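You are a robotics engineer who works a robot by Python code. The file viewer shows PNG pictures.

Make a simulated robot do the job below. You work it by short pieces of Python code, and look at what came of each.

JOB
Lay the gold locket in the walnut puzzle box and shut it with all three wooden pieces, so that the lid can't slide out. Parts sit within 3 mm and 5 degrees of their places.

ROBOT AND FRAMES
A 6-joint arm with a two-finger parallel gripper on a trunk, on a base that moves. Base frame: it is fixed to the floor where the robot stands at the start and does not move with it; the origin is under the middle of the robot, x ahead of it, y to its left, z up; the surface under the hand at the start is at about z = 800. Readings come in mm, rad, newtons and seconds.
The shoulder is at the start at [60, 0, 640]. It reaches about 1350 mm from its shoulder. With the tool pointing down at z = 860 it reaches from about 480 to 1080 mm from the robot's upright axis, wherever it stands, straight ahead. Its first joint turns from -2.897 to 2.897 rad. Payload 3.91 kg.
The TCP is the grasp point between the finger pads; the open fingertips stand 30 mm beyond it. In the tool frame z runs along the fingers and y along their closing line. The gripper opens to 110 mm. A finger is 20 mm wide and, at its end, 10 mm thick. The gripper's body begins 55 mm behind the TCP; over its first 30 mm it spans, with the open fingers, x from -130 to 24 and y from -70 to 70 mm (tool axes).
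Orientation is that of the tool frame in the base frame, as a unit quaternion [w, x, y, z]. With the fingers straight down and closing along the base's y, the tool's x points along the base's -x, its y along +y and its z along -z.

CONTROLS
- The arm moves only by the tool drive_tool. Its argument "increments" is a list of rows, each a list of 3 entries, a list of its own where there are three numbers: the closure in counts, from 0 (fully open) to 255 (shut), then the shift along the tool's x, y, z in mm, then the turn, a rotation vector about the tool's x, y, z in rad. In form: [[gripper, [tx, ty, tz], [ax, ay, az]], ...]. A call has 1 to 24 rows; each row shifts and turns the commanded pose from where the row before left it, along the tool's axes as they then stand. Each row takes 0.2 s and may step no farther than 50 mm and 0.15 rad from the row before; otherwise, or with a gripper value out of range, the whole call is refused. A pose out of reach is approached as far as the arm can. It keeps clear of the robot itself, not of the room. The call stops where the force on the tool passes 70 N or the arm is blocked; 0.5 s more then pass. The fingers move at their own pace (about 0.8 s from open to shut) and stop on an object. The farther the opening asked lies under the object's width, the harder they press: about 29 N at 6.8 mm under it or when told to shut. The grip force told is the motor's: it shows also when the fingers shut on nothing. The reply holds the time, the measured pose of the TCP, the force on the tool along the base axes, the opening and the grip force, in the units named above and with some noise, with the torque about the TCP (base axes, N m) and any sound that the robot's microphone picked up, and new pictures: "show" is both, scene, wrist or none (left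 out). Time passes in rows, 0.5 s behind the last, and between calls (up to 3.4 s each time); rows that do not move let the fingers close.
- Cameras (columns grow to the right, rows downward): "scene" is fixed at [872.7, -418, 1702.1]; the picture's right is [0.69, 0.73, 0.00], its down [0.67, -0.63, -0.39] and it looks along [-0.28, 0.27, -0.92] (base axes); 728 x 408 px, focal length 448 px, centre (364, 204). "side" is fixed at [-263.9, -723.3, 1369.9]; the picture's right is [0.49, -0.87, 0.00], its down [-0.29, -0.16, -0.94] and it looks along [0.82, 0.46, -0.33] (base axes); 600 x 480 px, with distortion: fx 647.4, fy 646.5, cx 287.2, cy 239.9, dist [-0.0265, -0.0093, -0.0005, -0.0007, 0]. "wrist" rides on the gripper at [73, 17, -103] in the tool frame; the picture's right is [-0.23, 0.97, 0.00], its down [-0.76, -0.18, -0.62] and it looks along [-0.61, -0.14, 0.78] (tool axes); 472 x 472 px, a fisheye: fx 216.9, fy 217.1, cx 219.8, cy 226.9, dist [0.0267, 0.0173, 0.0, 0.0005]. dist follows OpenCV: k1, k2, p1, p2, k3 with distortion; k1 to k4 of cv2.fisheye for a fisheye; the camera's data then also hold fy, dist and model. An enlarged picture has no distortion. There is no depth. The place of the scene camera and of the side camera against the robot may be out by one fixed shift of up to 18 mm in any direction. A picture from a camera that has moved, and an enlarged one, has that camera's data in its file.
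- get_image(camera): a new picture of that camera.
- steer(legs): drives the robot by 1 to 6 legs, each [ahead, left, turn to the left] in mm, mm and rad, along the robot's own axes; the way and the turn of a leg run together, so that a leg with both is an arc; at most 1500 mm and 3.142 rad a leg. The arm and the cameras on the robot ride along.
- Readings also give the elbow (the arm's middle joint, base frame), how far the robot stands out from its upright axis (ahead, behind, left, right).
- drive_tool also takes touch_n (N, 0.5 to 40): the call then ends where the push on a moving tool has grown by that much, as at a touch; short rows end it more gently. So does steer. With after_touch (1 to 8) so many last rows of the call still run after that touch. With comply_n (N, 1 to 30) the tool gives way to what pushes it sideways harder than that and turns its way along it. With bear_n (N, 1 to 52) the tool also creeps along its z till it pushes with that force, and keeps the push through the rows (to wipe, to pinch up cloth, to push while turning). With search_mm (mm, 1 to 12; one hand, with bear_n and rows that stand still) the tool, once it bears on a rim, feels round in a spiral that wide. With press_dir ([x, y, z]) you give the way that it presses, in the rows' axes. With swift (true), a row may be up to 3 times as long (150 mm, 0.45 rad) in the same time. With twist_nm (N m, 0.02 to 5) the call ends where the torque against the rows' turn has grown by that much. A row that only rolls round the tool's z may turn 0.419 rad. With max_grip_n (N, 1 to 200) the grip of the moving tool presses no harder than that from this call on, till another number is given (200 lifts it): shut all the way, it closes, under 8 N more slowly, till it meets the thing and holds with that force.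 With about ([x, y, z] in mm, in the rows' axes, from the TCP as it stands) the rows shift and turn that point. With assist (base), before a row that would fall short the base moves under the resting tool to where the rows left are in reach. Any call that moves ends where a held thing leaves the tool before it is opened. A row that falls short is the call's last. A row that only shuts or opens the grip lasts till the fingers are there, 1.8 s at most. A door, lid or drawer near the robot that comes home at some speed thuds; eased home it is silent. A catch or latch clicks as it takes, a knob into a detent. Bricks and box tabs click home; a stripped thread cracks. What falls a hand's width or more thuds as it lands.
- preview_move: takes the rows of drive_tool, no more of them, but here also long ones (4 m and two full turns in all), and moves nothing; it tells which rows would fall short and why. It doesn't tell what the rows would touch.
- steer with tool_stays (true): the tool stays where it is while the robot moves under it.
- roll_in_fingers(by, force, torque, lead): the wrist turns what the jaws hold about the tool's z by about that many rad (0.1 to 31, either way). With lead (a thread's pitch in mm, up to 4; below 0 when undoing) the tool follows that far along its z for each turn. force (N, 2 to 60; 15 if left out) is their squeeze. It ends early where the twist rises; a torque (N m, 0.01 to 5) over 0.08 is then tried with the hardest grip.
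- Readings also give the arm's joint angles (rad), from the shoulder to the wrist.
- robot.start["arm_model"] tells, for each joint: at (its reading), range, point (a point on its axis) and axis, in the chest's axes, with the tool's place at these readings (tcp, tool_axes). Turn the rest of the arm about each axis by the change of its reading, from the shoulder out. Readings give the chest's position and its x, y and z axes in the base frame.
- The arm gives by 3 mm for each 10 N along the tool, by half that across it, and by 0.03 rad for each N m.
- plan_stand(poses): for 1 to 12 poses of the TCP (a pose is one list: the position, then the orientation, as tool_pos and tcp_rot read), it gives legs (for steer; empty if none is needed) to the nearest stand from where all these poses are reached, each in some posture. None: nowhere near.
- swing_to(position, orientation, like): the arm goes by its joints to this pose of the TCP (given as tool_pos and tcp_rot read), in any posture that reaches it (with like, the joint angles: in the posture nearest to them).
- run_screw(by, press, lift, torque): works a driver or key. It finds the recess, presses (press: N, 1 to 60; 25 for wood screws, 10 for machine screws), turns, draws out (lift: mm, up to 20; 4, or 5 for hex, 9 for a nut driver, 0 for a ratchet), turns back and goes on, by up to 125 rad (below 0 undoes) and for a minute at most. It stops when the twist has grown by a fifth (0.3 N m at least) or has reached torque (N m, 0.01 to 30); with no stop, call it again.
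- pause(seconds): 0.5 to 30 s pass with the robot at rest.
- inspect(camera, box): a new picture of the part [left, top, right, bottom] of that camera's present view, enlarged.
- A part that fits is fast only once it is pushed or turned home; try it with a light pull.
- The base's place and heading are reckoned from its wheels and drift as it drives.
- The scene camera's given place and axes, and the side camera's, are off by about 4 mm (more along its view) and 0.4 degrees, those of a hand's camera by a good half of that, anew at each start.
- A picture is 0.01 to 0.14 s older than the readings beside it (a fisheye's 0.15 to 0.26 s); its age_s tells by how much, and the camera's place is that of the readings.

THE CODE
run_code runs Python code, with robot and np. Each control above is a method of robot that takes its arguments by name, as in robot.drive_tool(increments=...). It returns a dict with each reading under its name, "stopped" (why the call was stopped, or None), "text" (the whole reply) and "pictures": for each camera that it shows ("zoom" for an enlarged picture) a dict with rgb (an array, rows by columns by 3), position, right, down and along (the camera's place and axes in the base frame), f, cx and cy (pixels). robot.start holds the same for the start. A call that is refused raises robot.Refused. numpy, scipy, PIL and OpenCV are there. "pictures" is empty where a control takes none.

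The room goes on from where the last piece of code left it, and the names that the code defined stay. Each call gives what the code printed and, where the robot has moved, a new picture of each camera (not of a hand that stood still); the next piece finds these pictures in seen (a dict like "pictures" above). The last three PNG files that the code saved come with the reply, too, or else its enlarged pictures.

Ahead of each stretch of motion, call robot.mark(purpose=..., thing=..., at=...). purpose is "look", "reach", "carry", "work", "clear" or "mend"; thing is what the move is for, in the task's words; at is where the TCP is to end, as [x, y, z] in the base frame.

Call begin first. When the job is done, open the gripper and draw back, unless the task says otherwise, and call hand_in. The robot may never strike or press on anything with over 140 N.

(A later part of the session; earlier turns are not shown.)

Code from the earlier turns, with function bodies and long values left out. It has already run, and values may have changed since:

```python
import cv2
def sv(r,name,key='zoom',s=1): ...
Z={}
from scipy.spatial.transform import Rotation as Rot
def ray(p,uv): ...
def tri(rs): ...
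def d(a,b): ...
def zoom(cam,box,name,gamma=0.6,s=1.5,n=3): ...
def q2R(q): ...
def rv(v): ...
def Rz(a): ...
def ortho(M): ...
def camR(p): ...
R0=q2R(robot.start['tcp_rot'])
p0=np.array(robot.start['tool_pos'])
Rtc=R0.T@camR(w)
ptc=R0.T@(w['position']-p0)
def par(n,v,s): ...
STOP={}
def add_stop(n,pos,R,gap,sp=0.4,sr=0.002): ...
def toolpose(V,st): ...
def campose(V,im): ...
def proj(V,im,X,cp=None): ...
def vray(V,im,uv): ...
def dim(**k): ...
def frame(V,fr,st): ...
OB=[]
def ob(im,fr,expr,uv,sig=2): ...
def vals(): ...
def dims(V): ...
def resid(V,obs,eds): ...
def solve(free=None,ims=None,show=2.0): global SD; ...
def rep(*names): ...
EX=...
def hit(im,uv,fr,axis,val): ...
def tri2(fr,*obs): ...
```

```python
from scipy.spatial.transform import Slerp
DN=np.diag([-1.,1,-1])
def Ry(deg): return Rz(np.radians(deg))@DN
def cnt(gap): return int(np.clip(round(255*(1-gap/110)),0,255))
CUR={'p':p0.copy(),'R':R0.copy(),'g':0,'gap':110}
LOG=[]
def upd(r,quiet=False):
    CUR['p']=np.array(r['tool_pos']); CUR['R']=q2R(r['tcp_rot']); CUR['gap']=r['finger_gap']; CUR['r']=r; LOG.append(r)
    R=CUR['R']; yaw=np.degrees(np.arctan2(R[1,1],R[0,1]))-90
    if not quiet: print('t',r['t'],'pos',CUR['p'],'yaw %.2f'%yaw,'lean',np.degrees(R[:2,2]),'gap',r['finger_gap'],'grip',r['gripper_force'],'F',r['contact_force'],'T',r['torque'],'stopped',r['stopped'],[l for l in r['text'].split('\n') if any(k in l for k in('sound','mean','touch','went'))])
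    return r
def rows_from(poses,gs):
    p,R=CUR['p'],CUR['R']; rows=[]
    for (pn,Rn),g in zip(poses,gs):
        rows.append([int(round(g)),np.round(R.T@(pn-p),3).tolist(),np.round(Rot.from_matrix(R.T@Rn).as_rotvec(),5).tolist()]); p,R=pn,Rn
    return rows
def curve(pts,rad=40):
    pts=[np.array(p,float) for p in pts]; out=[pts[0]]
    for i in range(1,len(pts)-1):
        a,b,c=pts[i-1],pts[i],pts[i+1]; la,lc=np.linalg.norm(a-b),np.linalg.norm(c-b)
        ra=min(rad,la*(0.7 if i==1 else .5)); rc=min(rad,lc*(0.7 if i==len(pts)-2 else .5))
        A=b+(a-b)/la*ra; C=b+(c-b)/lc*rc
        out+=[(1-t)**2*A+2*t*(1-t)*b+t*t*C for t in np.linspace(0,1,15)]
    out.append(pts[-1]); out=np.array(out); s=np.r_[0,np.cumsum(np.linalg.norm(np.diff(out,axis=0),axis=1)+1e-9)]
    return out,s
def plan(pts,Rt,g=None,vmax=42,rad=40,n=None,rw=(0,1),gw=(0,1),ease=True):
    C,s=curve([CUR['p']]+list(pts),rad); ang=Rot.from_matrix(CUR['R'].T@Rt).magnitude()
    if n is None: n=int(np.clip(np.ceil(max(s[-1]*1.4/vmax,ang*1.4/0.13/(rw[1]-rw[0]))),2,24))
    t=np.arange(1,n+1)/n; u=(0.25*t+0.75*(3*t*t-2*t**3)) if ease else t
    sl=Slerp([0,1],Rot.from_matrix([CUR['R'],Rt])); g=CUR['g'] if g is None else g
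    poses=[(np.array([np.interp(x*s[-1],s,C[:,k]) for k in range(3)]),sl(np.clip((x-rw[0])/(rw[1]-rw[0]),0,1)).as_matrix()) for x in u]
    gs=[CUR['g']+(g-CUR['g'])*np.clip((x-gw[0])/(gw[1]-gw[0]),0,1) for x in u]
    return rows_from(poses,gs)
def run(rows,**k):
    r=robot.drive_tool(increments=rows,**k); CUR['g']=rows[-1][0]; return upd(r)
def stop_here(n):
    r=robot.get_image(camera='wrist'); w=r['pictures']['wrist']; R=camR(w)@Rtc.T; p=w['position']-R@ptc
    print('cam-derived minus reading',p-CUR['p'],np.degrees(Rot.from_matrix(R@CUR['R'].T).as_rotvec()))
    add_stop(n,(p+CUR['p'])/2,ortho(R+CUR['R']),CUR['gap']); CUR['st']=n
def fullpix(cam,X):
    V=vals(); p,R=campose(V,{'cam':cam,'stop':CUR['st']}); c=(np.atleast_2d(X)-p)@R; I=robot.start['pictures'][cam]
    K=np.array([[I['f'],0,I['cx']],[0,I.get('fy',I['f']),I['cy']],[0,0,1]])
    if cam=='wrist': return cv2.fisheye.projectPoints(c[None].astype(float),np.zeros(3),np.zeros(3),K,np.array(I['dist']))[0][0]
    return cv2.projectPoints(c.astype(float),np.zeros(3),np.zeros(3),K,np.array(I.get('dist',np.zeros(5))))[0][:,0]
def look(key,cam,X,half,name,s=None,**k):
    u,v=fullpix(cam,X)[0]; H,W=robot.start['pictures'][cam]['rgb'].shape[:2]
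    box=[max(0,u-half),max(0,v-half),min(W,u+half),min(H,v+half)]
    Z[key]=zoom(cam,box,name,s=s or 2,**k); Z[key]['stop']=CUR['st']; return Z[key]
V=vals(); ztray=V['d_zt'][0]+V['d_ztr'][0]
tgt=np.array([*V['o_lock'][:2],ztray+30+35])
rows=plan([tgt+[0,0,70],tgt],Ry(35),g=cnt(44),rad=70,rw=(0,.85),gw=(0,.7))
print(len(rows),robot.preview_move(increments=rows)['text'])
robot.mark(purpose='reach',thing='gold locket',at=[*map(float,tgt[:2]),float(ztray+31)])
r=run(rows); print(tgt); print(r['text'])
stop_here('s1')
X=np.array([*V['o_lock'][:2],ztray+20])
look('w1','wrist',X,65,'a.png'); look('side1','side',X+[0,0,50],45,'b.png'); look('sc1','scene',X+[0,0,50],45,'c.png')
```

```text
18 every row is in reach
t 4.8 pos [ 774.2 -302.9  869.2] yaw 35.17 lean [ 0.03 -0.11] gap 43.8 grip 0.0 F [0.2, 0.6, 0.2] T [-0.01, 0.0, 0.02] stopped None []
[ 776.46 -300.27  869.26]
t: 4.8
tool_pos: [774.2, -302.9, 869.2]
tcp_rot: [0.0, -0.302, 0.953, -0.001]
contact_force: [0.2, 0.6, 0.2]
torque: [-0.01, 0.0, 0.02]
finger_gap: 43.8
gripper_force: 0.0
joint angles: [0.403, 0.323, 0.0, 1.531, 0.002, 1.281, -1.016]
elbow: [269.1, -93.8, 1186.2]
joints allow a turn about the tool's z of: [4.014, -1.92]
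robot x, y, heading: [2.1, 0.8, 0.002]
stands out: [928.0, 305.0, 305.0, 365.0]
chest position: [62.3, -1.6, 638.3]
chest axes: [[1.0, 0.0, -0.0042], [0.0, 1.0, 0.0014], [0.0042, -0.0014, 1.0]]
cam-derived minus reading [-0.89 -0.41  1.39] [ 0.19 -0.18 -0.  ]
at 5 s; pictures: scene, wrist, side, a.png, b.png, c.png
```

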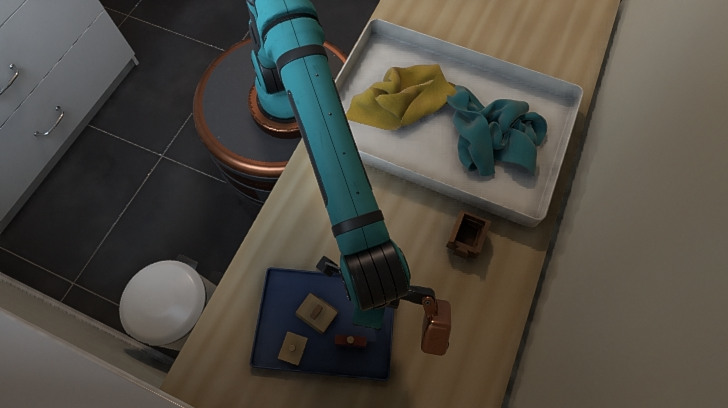

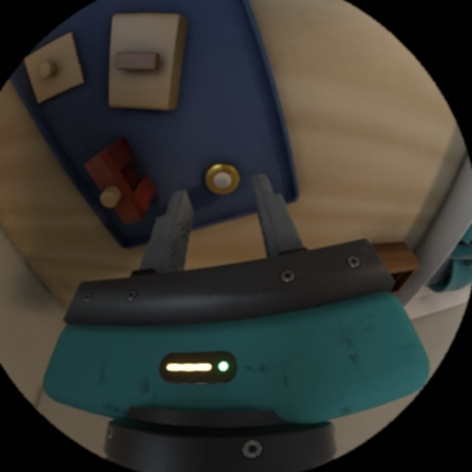

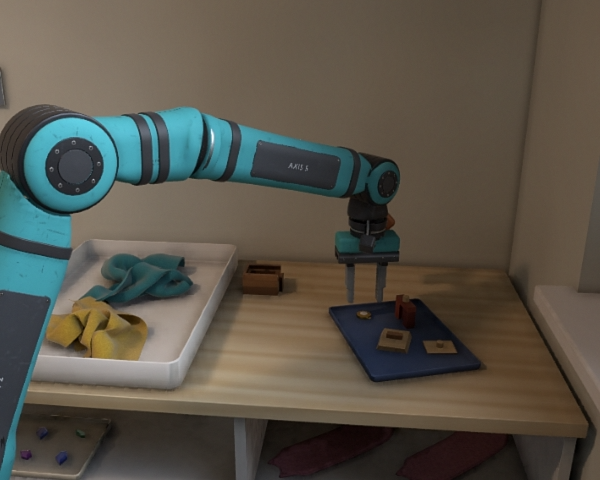

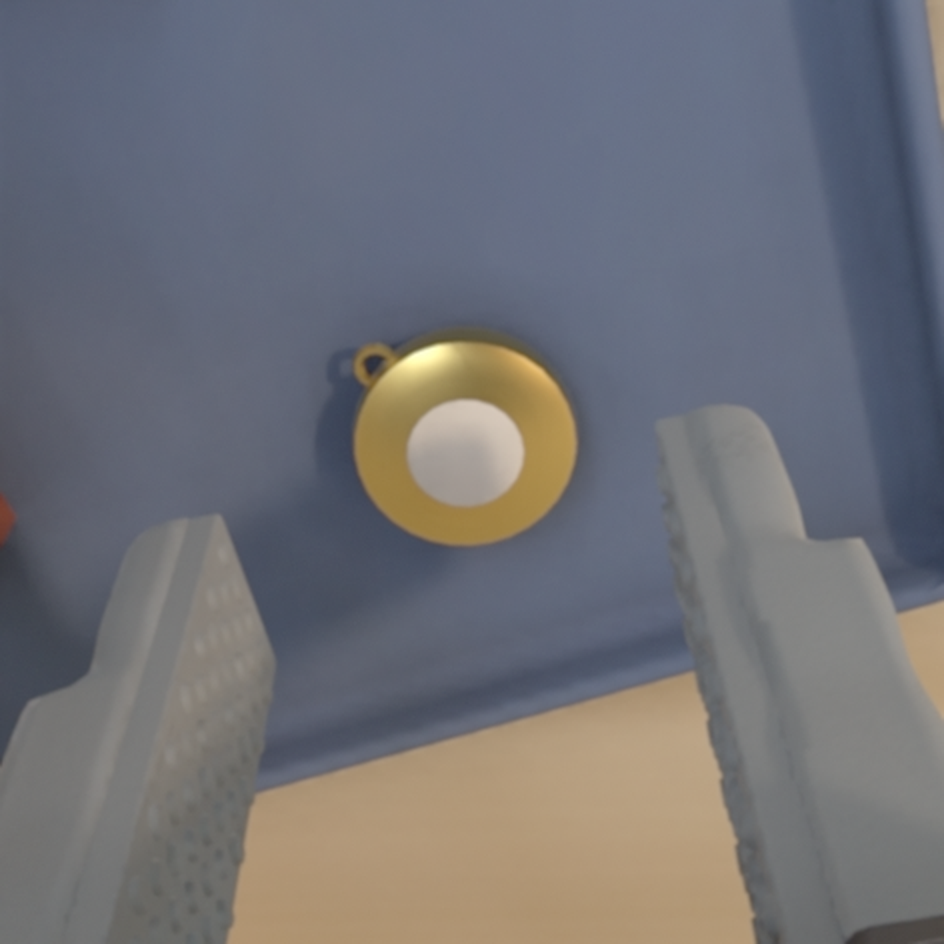

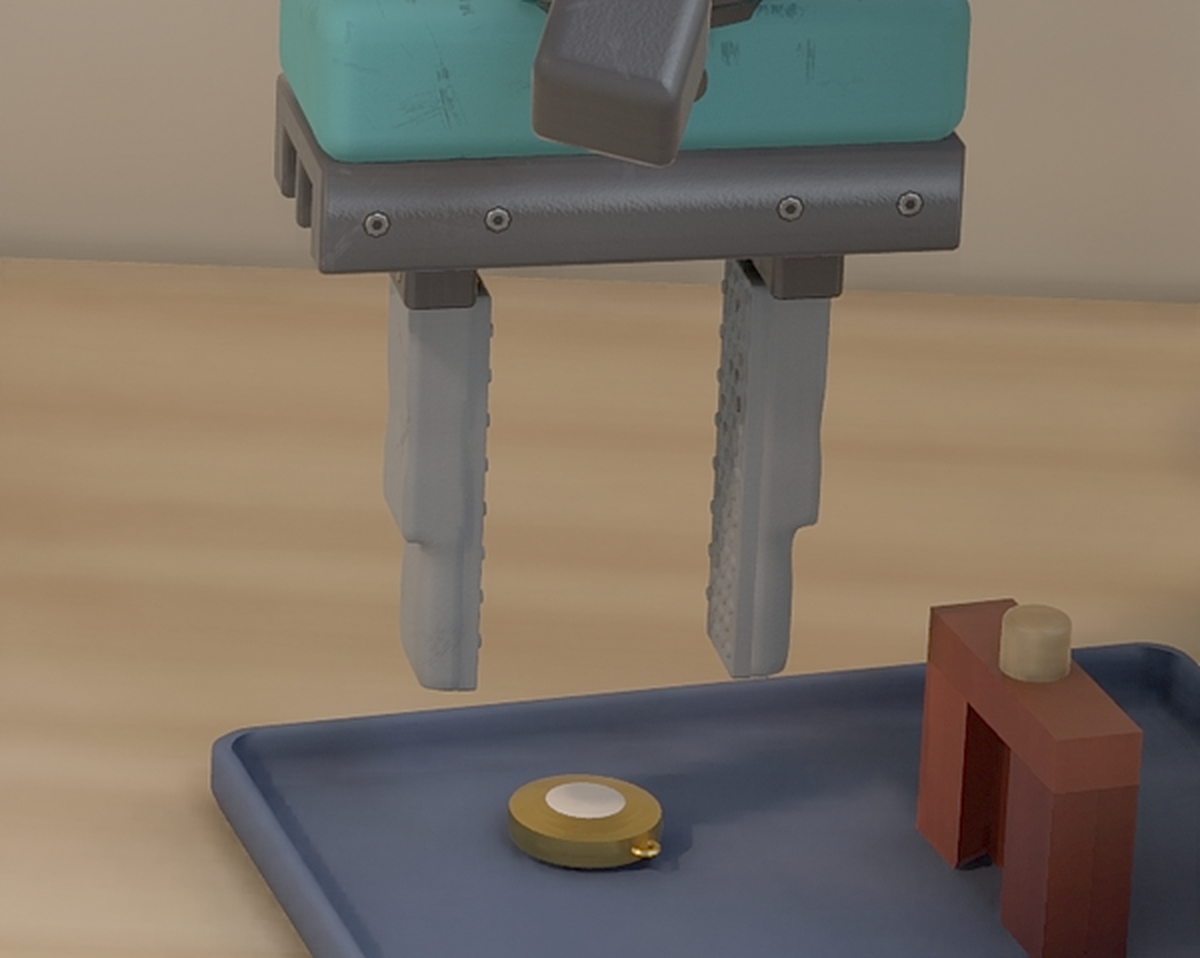

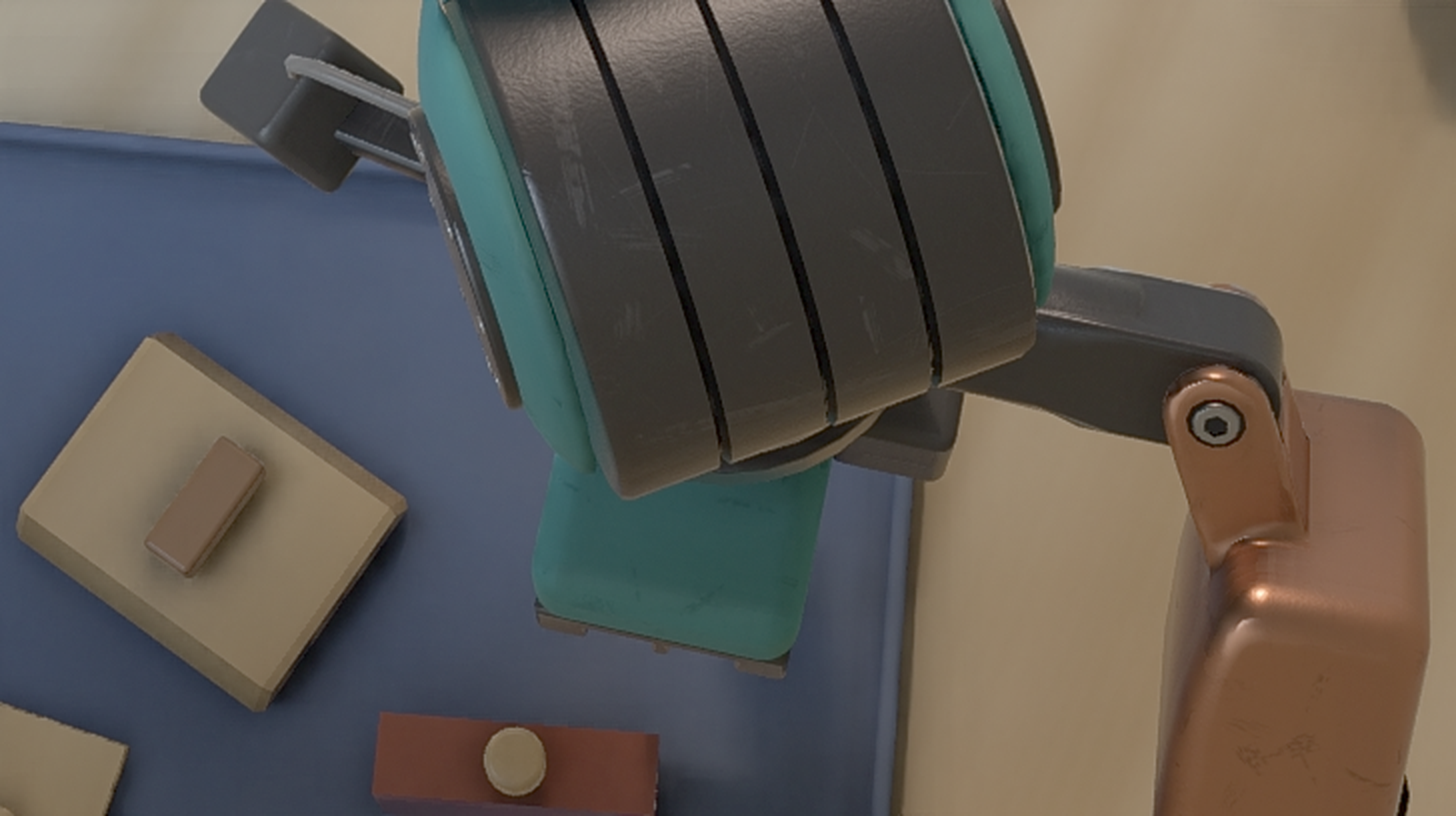

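```python
for i in range(3):
    upd(robot.pause(seconds=0.5))
    w=robot.get_image(camera='wrist')['pictures']['wrist']; R=camR(w)@Rtc.T; print('   ',w['position']-R@ptc,np.degrees(R[:2,2]),np.degrees(np.arctan2(R[1,1],R[0,1]))-90)
look('w1_key','wrist',[*V['o_key'][:2],ztray+25],52,'a.png');look('w1_lid','wrist',[*V['o_lid'][:2],ztray+8],55,'b.png');look('w1_in','wrist',[*V['o_in'][:2],ztray+5],38,'c.png');
```

```text
t 5.3 pos [ 773.9 -302.7  869.4] yaw 34.91 lean [0.11 0.03] gap 43.8 grip 0.0 F [0.2, -0.2, 0.2] T [-0.01, -0.01, 0.0] stopped None ['mean force: [-0.13, 0.52, 0.1]']
    [ 772.9  -303.1   870.79] [0.2  0.09] 35.15555811146322
t 5.8 pos [ 773.4 -302.6  870.1] yaw 34.91 lean [0.11 0.03] gap 43.8 grip 0.1 F [0.2, -0.3, 0.3] T [0.01, 0.02, -0.02] stopped None ['mean force: [0.34, 0.1, 0.24]']
    [ 772.5  -303.46  871.44] [0.31 0.14] 35.126149708542286
t 6.3 pos [ 773.4 -302.6  870.1] yaw 34.91 lean [0.11 0.03] gap 43.8 grip 0.0 F [-0.1, 0.8, -0.1] T [-0.02, -0.03, 0.01] stopped None ['mean force: [-0.11, -0.02, -0.69]']
    [ 772.5  -303.45  871.44] [0.31 0.14] 35.12880748153887
at 6 s; pictures: scene, wrist, side, a.png, b.png, c.png
```

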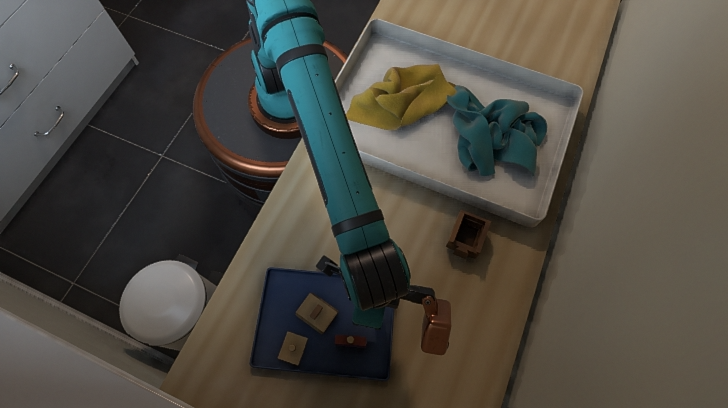

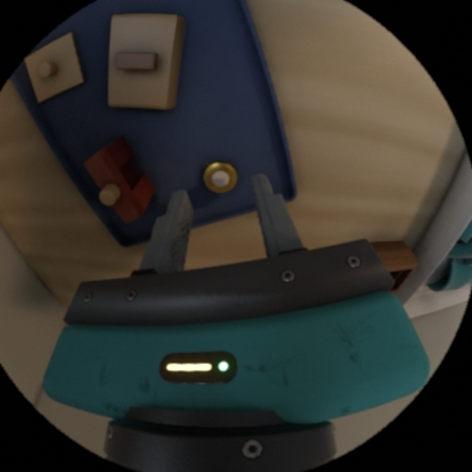

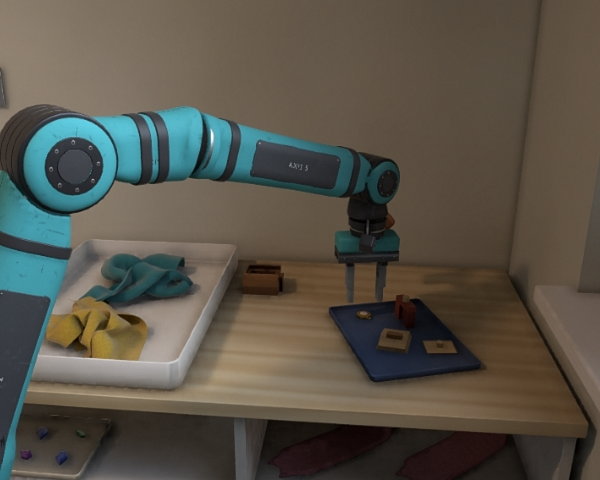

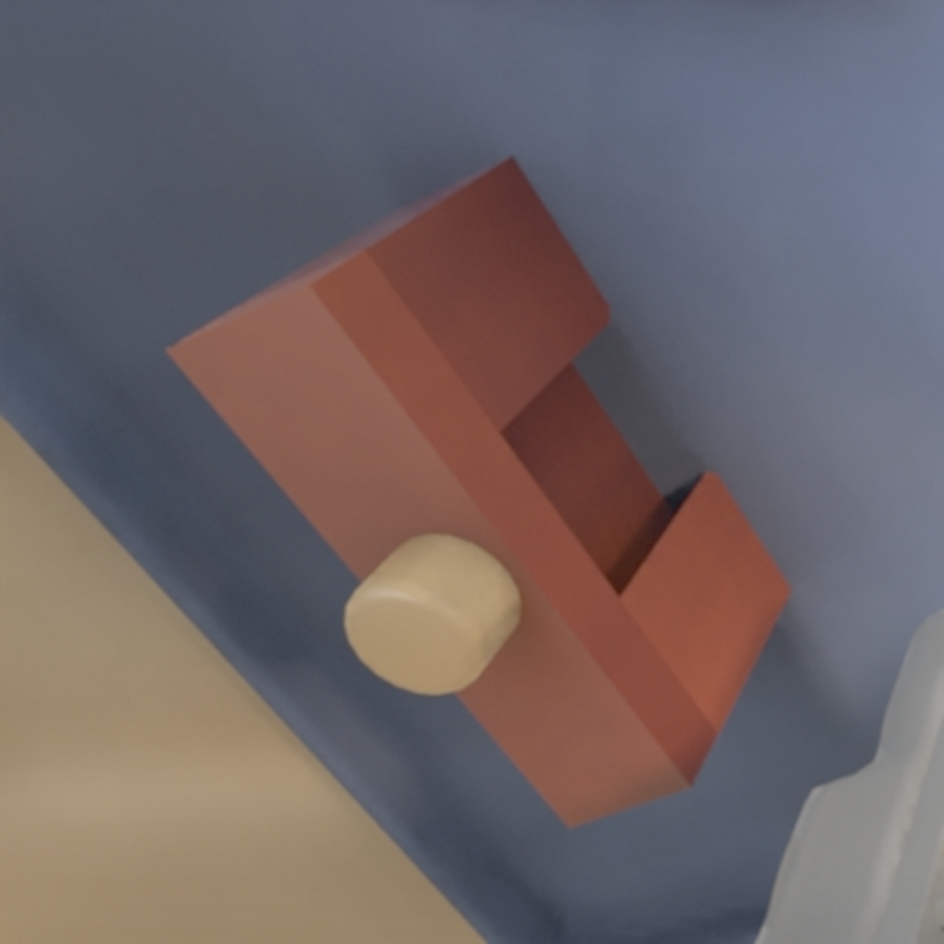

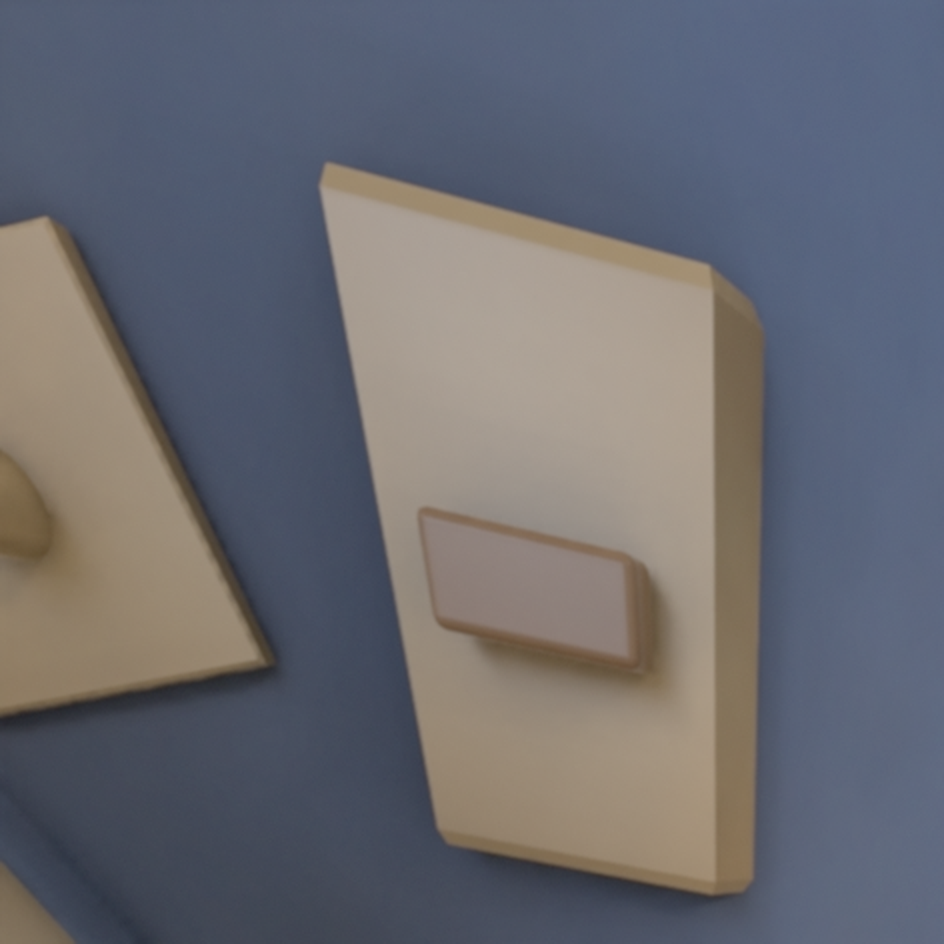

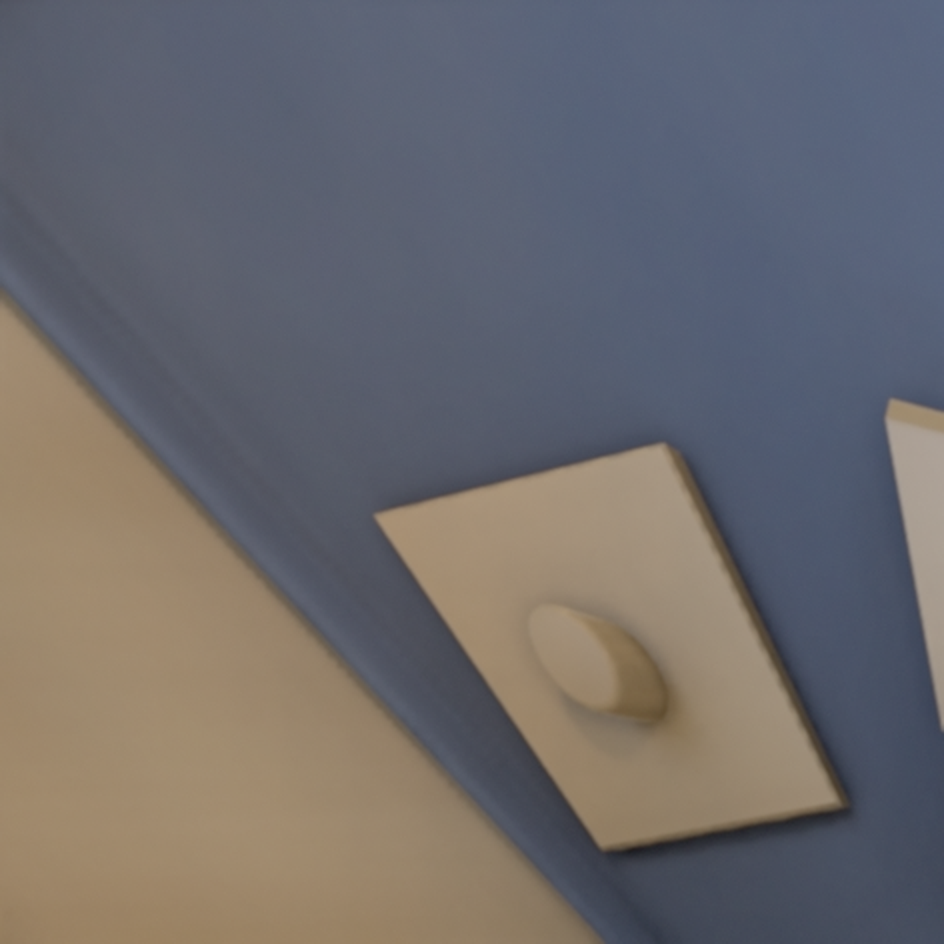

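```python
RD={}
def stop_here(n,sp=0.7,sr=0.003):
    r=robot.get_image(camera='wrist'); w=r['pictures']['wrist']; R=camR(w)@Rtc.T; p=w['position']-R@ptc
    print('cam-derived minus reading',p-CUR['p'],np.degrees(Rot.from_matrix(R@CUR['R'].T).as_rotvec()))
    add_stop(n,p,R,CUR['gap'],sp,sr); CUR['st']=n; RD[n]=(CUR['p'].copy(),CUR['R'].copy())
p_,R_,g_=STOP['s1']; add_stop('s1',p_+np.array([-0.89,-0.41,1.39])/2,rv(np.radians([.19,-.18,0])/2)@R_,g_,0.7,0.003)
stop_here('s1b')
for k in('w1_key','w1_lid','w1_in'): Z[k]['stop']='s1b'
for im,k,uv in [('w1','lock',(465.5,452.5)),('side1','lock',(585,800)),('side1','k_TR',(931,608)),('side1','k_BL',(1142,731)),
 ('w1_key','k_BL',(166,350)),('w1_key','k_TL',(311,288)),('w1_key','k_TR',(692,786)),('w1_key','k_BR',(571,829)),('w1_key','k_TL0',(513,156)),('w1_key','k_TR0',(791,590)),
 ('w1_lid','l_L',(320,186)),('w1_lid','l_T',(714,291)),('w1_lid','l_R',(717,882)),('w1_lid','l_B',(437,830)),
 ('w1_in','i_BL',(374,515)),('w1_in','i_TL',(665,443)),('w1_in','i_TR',(838,799)),('w1_in','i_BR',(600,850))]:
    ob(im,*EX[k],uv)
def screws(im,uvs,sg=1.2):
    for ex,uv in zip(['sx,sy2,sz','sx,sy1,sz','sx,-sy1,sz','sx,-sy2,sz'],uvs):
        if uv: ob(im,'tool',ex,uv,sg)
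screws('side1',[(376,224),(498,219),(790,208),(910,203.5)])
for im,ex,uv,sg in [('w1','px,g+py,pz',(655,421),2),('w1','px,-g-py,pz',(220,513),2),('w1','-px,-g-py,pz',(277,662),2),('side1','px,g+py,pz',(476,690),2),('side1','px,-g-py,pz',(733,678),2),('side1','-px,-g-py,pz',(708,632),2)]:
    ob(im,'tool',ex,uv,sg)
V=solve(); rep('shift','scene','side','wrist','st_s0','st_s1','st_s1b','o_box','o_key','o_in','o_lid','o_lock','d_zt'); print({k:round(float(v),2) for k,v in dims(V).items()})
p,R=toolpose(V,'s1b'); print(p,np.degrees(R[:2,2]),frame(V,'lock','s1b')[0]-p)
```

```text
cam-derived minus reading [-0.9  -0.85  1.34] [ 0.1  -0.2   0.22]
rms 0.6
  out side_box box L/2+dl,-dw/2,0 [-0.25 -4.31]
  out w1 lock 0,0,oH [-6.01 -0.63]
  out w1_in in -iL/2,iW/2,iH [2.24 4.45]
shift [  1.78   4.22 -11.57] +- [3.53 3.53 3.53]
scene [ 1.39 -1.63 -1.3  -0.32 -0.04  0.24] +- [3.49 3.5  3.45 0.09 0.09 0.08]
side [-1.02  2.5  -1.09 -0.08  0.12  0.  ] +- [3.5  3.52 3.48 0.06 0.08 0.08]
wrist [ 1.98  1.42 -0.39  0.23  0.01  0.06] +- [0.23 0.12 0.41 0.05 0.07 0.06]
st_s0 [-0.18 -0.19  0.17 -0.05 -0.04 -0.1 ] +- [0.38 0.38 0.37 0.06 0.08 0.07]
st_s1 [-0.34 -0.19  0.   -0.18  0.01 -0.12] +- [0.51 0.48 0.46 0.11 0.13 0.15]
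st_s1b [ 0.89  0.75 -0.47  0.09  0.01  0.01] +- [0.5  0.48 0.48 0.11 0.14 0.1 ]
o_box [802.22 -60.94 -66.71] +- [0.46 0.41 0.11]
o_key [ 794.67 -376.86  -47.41] +- [0.57 0.54 0.13]
o_in [ 727.27 -464.21  -60.75] +- [0.62 0.62 0.16]
o_lid [ 708.5  -388.36   12.19] +- [0.55 0.55 0.13]
o_lock [ 775.65 -301.93   -0.  ] +- [0.52 0.5  0.57]
d_zt [800.82] +- [0.58]
{'zt': 800.82, 'ztr': 3.23, 'L': 71.95, 'W': 63.87, 'H': 43.22, 'tb': 5.21, 'Wi': 45.27, 'dl': 8.09, 'dw': 27.13, 'kT': 15.62, 'kW': 56.0, 'kH': 43.36, 'kK': 9.84, 'iL': 51.13, 'iW': 40.91, 'iH': 3.49, 'iK': 9.94, 'lL': 62.61, 'lW': 44.82, 'lH': 9.86, 'oH': 8.07, 'sx': 23.33, 'sy1': 25.21, 'sy2': 45.96, 'sz': -64.32, 'px': 9.66, 'py': 0.85, 'pz': 29.77, 'fx': 5.5, 'fy': 16.55, 'fz': -48.91}
[ 773.39 -302.7   870.97] [0.29 0.23] [  2.25   0.78 -66.92]
at 6 s; pictures: none, as the robot has not moved
```

```python
OB[:]=[o for o in OB if not(o[0]=='w1' and o[1]=='lock')]
V=solve(); p,R=toolpose(V,'s1b'); dl_=frame(V,'lock','s1b')[0]+[0,0,1.1]-(p+R[:,2]*30); print(dl_)
tgt=CUR['p']+dl_
robot.mark(purpose='reach',thing='gold locket',at=tgt.tolist())
rows=plan([tgt],CUR['R'],n=6)
still=lambda g,n:[[g,[0,0,0],[0,0,0]] for _ in range(n)]
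r=run(rows+still(CUR['g'],1)+still(255,2),max_grip_n=10); print(tgt)
stop_here('s2')
X=CUR['p']-[0,0,25]
look('w2','wrist',X,55,'a.png'); look('side2','side',X+[0,0,30],42,'b.png');
```

```text
rms 0.56
  out side_box box L/2+dl,-dw/2,0 [-0.21 -4.24]
  out w1_in in -iL/2,iW/2,iH [2.19 4.43]
[  2.05   0.48 -35.7 ]
t 9.4 pos [ 776.8 -302.   835.9] yaw 35.17 lean [ 0.14 -0.07] gap 26.8 grip 8.2 F [0.0, -0.3, 1.3] T [0.0, 0.02, 0.02] stopped None ['mean force: [0.12, 0.08, 0.27]']
[ 775.45 -302.12  834.4 ]
cam-derived minus reading [-0.77 -0.61 -0.79] [ 0.13 -0.18 -0.06]
at 9 s; pictures: scene, wrist, side, a.png, b.png
```

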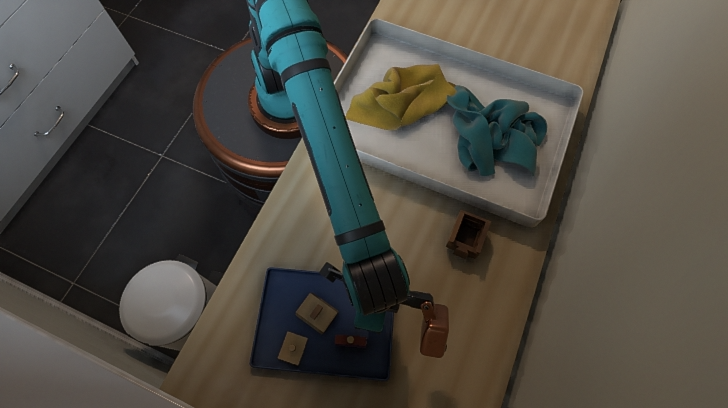

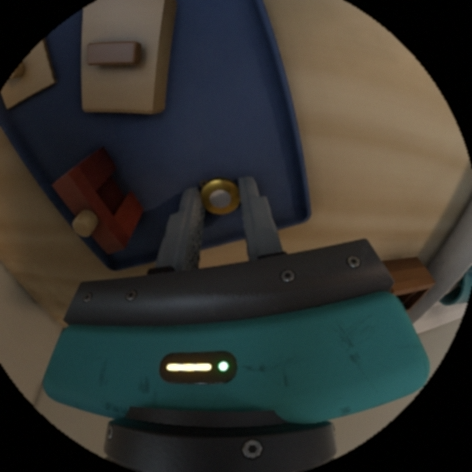

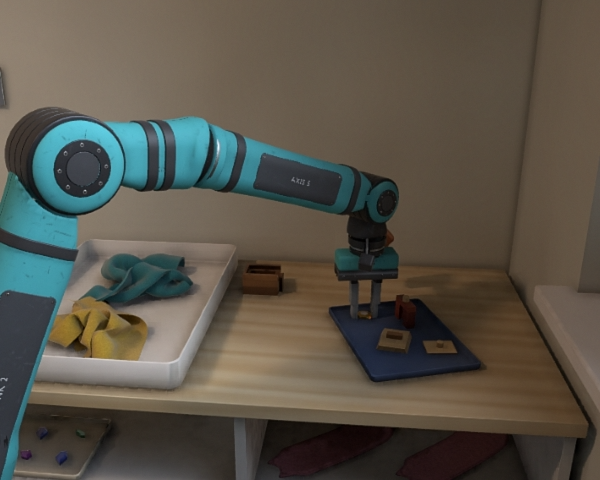

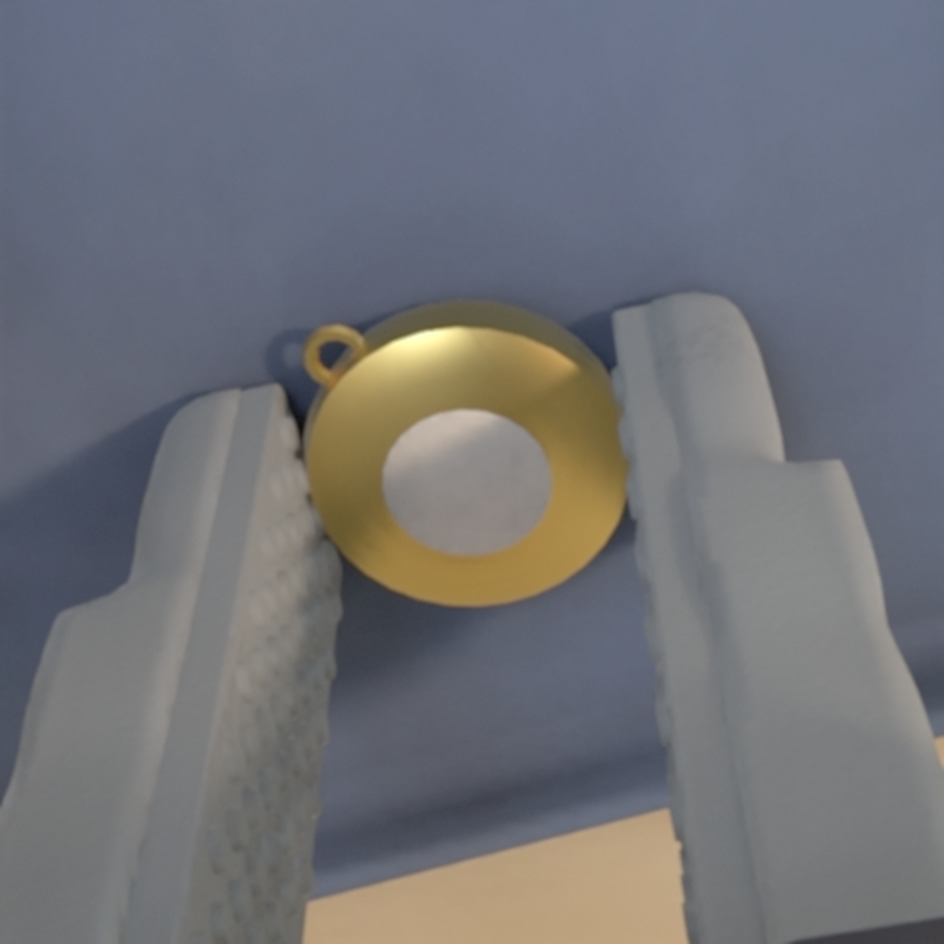

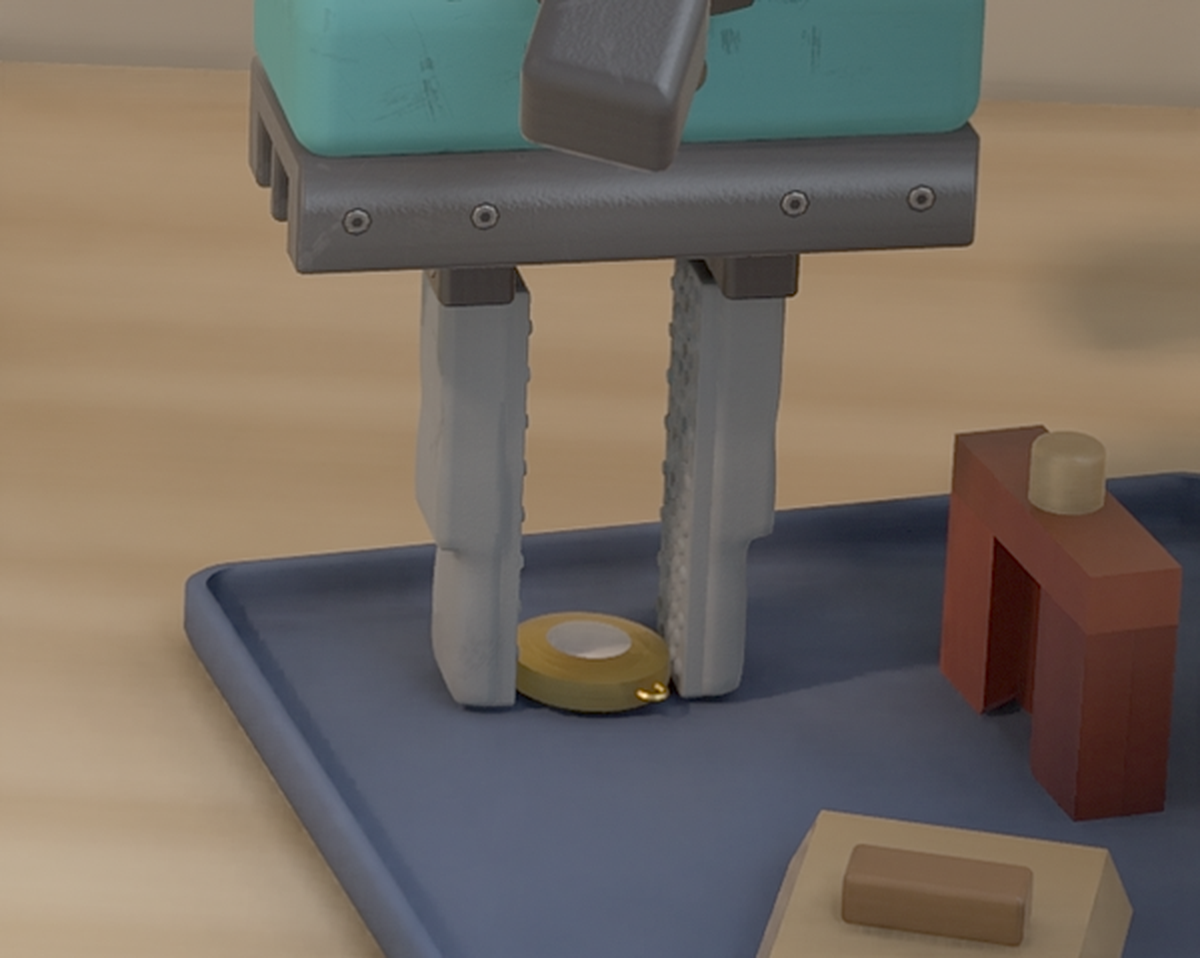

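```python
screws('side2',[(356.5,221),(484.5,216),(794,203),(921,198)])
ob('w2',*EX['lock'],(467.5,482),5)
V=solve(); rep('st_s2')
def use_est(st=None):
    p,R=toolpose(vals(),st or CUR['st']); CUR['p']=p.copy(); CUR['R']=R.copy(); print('est',p,'yaw %.2f'%(np.degrees(np.arctan2(R[1,1],R[0,1]))-90),'lean',np.degrees(R[:2,2]))
use_est()
bp,bR=frame(V,'box','s2'); byaw=np.degrees(V['o_box'][2])+90
tgt=bp+[0,0,43.2+10+30]
rows=plan([CUR['p']+[0,0,75],tgt+[0,0,26],tgt],Ry(byaw),rad=45,rw=(.1,.9))
robot.mark(purpose='carry',thing='gold locket',at=(bp+[0,0,49.5]).tolist())
r=run(rows+still(255,5)); print(tgt,byaw)
stop_here('s3')
look('w3','wrist',bp+[0,0,35],68,'a.png',gamma=.5); look('side3','side',bp+[0,0,75],45,'b.png');look('sc3','scene',bp+[0,0,30],35,'c.png');
```

```text
rms 0.56
  out side_box box L/2+dl,-dw/2,0 [-0.21 -4.26]
  out w1_in in -iL/2,iW/2,iH [2.2  4.45]
st_s2 [-0.09  0.22  0.43  0.05  0.07  0.01] +- [0.53 0.43 0.43 0.13 0.15 0.16]
est [ 775.94 -302.39  835.54] yaw 35.12 lean [0.26 0.11]
t 13.4 pos [804.4 -59.8 883.5] yaw 22.73 lean [-0.31 -0.18] gap 26.8 grip 8.3 F [-0.7, 0.4, -1.1] T [0.01, -0.02, 0.01] stopped None ['mean force: [0.11, 0.11, 0.08]']
[802.26 -61.14 883.91] 23.264152398526562
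cam-derived minus reading [-1.68  0.77  2.11] [0.16 0.07 0.25]
at 13 s; pictures: scene, wrist, side, a.png, b.png, c.png
```

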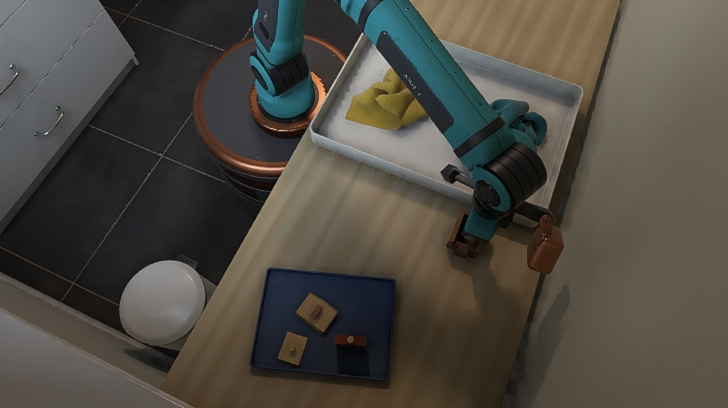

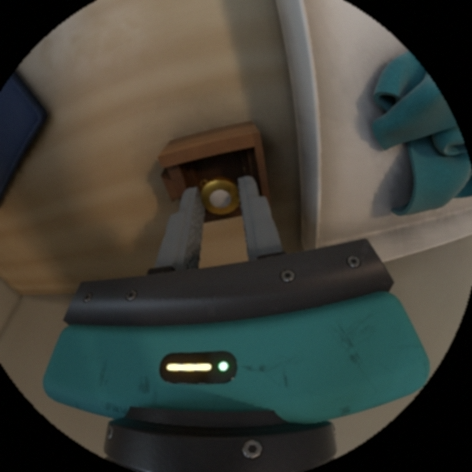

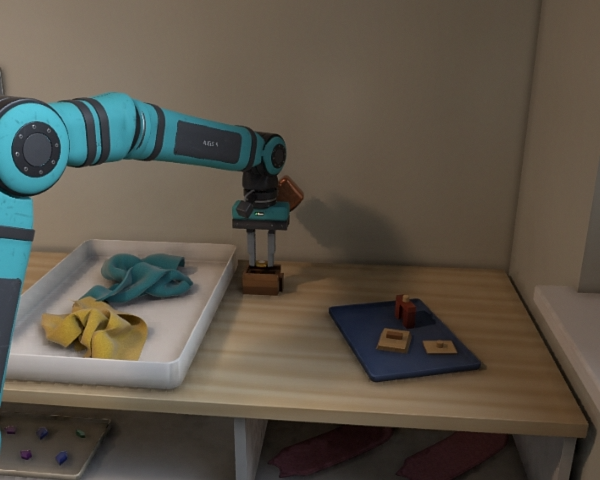

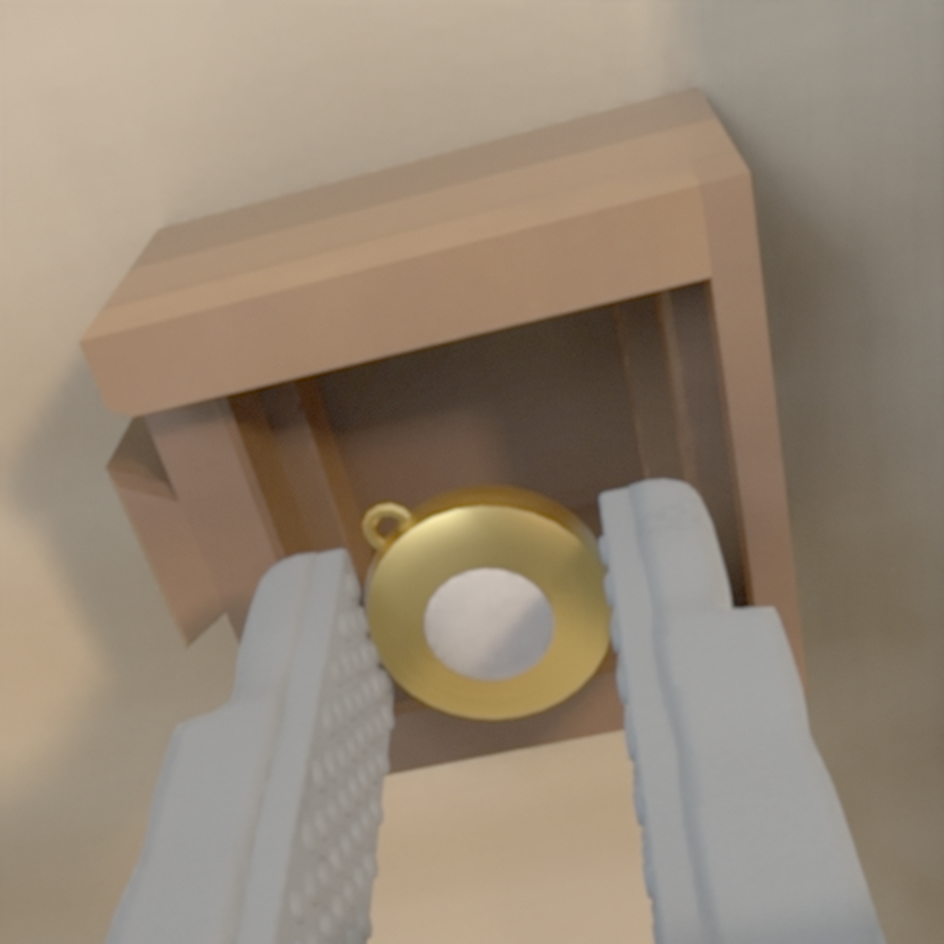

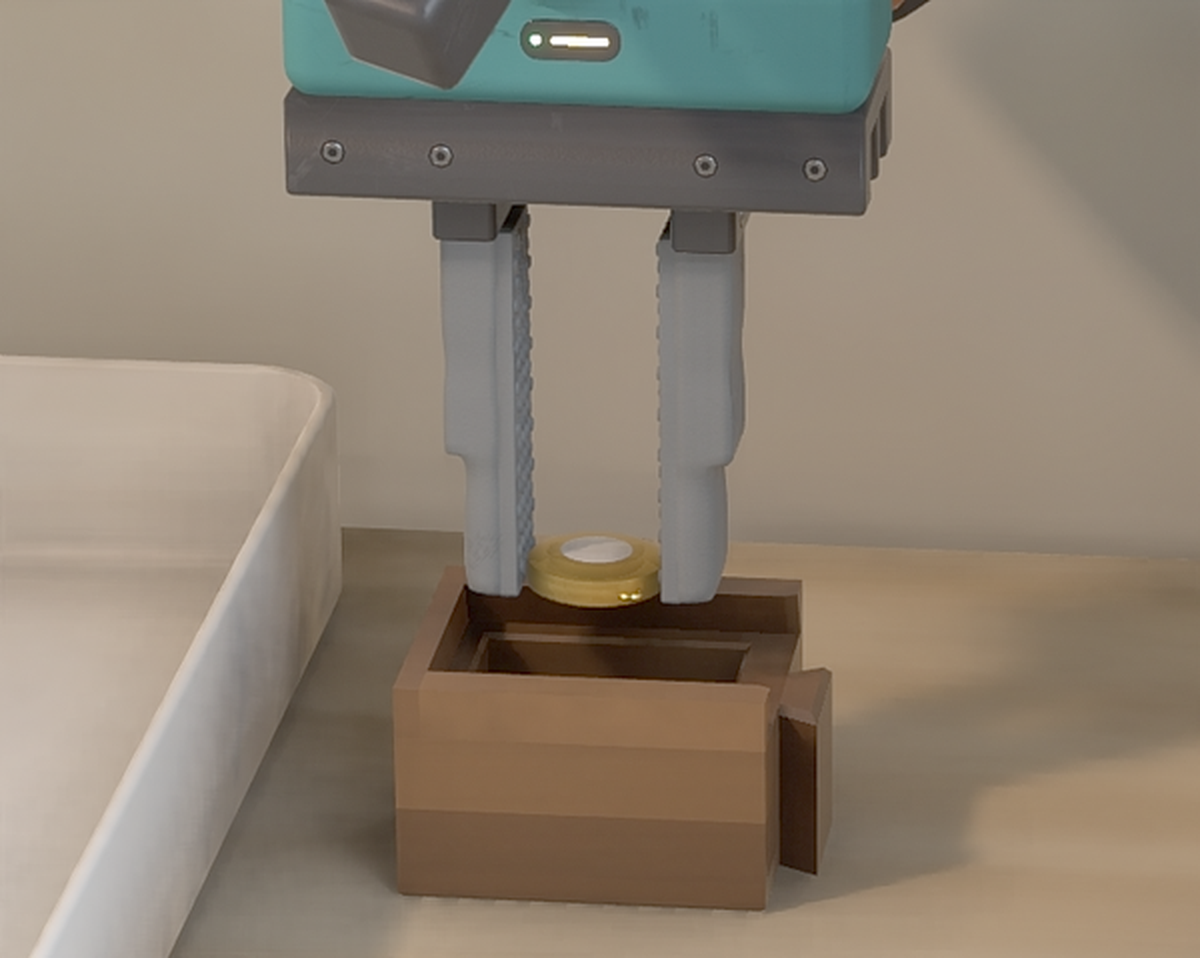

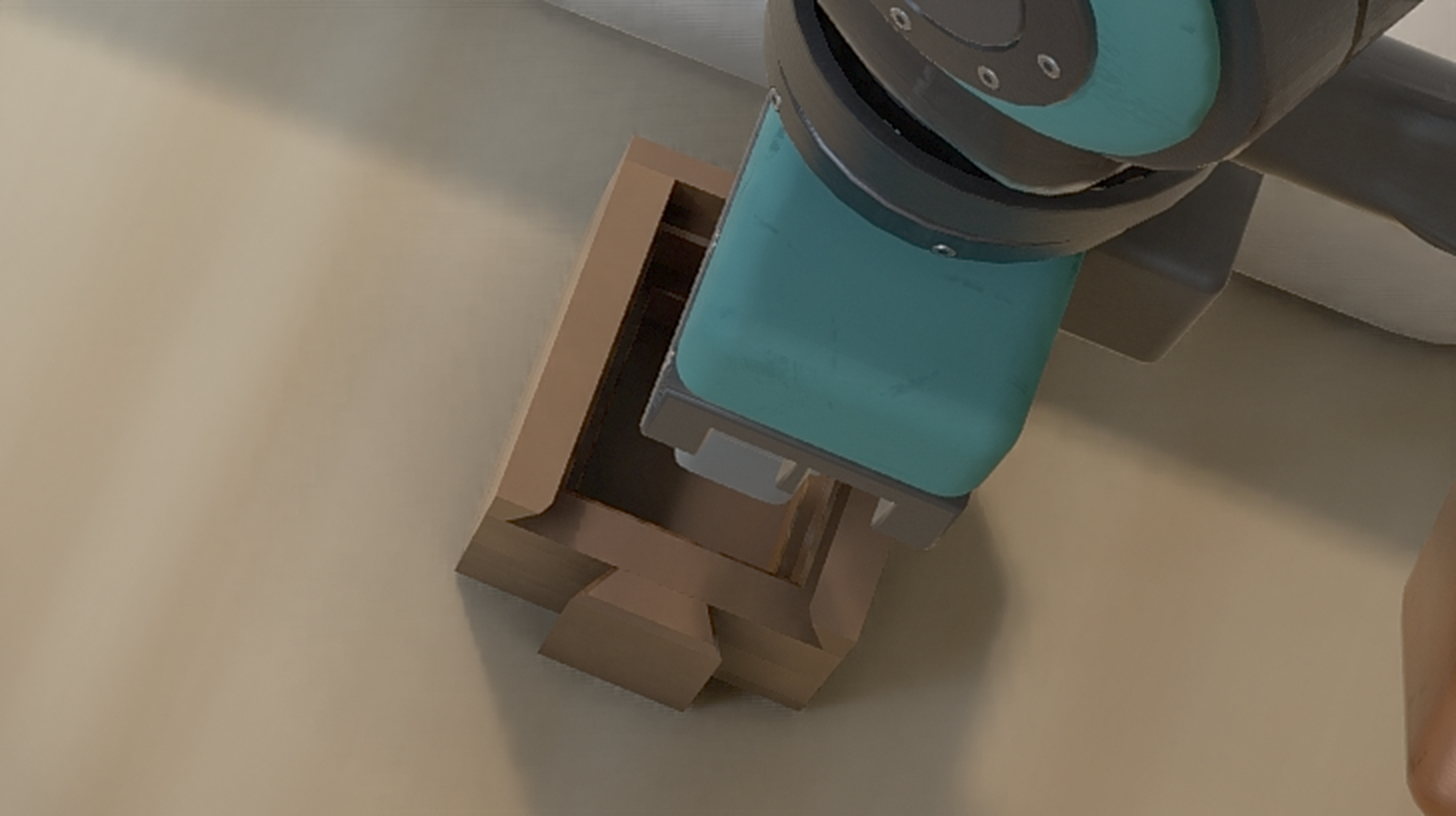

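```python
screws('side3',[(332,152),(440.5,156),(705,165.5),(815,169.5)])
for im,k,uv in [('w3','b_FL',(80,344)),('w3','b_BL',(750,173)),('w3','b_BL0',(700,88)),('w3','b_FL0',(159,228)),('w3','b_iBL',(711,279)),
 ('side3','b_BL',(393,687)),('side3','b_FR',(802,581)),('side3','b_FL0',(765,910)),('side3','b_iBL',(429,671))]: ob(im,*EX[k],uv)
for im,ex,uv,sg in [('w3','px,g+py,pz',(598,493),2),('w3','px,-g-py,pz',(346,548),2),('side3','px,g+py,pz',(518,597),2),('side3','px,-g-py,pz',(662,602),2)]: ob(im,'tool',ex,uv,sg)
V=solve(); rep('wrist','st_s3','o_box','d_zt')
def rel(fa,pt,fb,st=None):
    V=vals(); st=st or CUR['st']; pa,Ra=frame(V,fa,st); pb,Rb=frame(V,fb,st); M=Rb.T@Ra
    return Rb.T@(pa+Ra@np.array(pt,float)-pb),M
use_est(); print(rel('tool',[0,0,30],'box')[0])
print('finger outer',hit('side3',(465,500),'tool',0,8),hit('side3',(727,500),'tool',0,-7),hit('w3',(733,608),'tool',0,7),hit('w3',(232,702),'tool',0,8),'step',hit('w3',(776,607),'tool',0,9))
print('pocket',hit('w3',(226,398),'box',2,33.2),hit('w3',(668,291),'box',2,33.2),hit('w3',(657,294),'box',2,32.1),hit('w3',(296,381),'box',2,18),hit('w3',(316,376),'box',2,17),hit('w3',(613,305),'box',2,17))
```

```text
rms 0.55
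  out side_box box L/2+dl,-dw/2,0 [-0.15 -4.05]
  out w1_in in -iL/2,iW/2,iH [2.18 4.37]
wrist [ 1.94  1.45 -0.36  0.22 -0.01  0.08] +- [0.21 0.12 0.38 0.04 0.07 0.06]
st_s3 [ 1.36  0.07 -1.4  -0.1  -0.16 -0.07] +- [0.38 0.34 0.36 0.1  0.13 0.13]
o_box [801.63 -61.29 -66.74] +- [0.39 0.35 0.1 ]
d_zt [801.32] +- [0.51]
est [804.07 -58.96 884.2 ] yaw 22.91 lean [-0.23 -0.11]
[-1.17  3.03 52.89]
finger outer [ 8.   24.54 10.99] [ -7.   -24.87  14.59] [ 7.   24.8   6.26] [  8.   -24.14   5.54] step [ 9.   28.25  1.79]
pocket [ 25.7  -19.18  33.2 ] [-26.75 -19.27  33.2 ] [-25.55 -18.86  32.1 ] [ 20.63 -14.09  18.  ] [ 18.15 -13.78  17.  ] [-20.64 -13.73  17.  ]
at 13 s; pictures: none, as the robot has not moved
```

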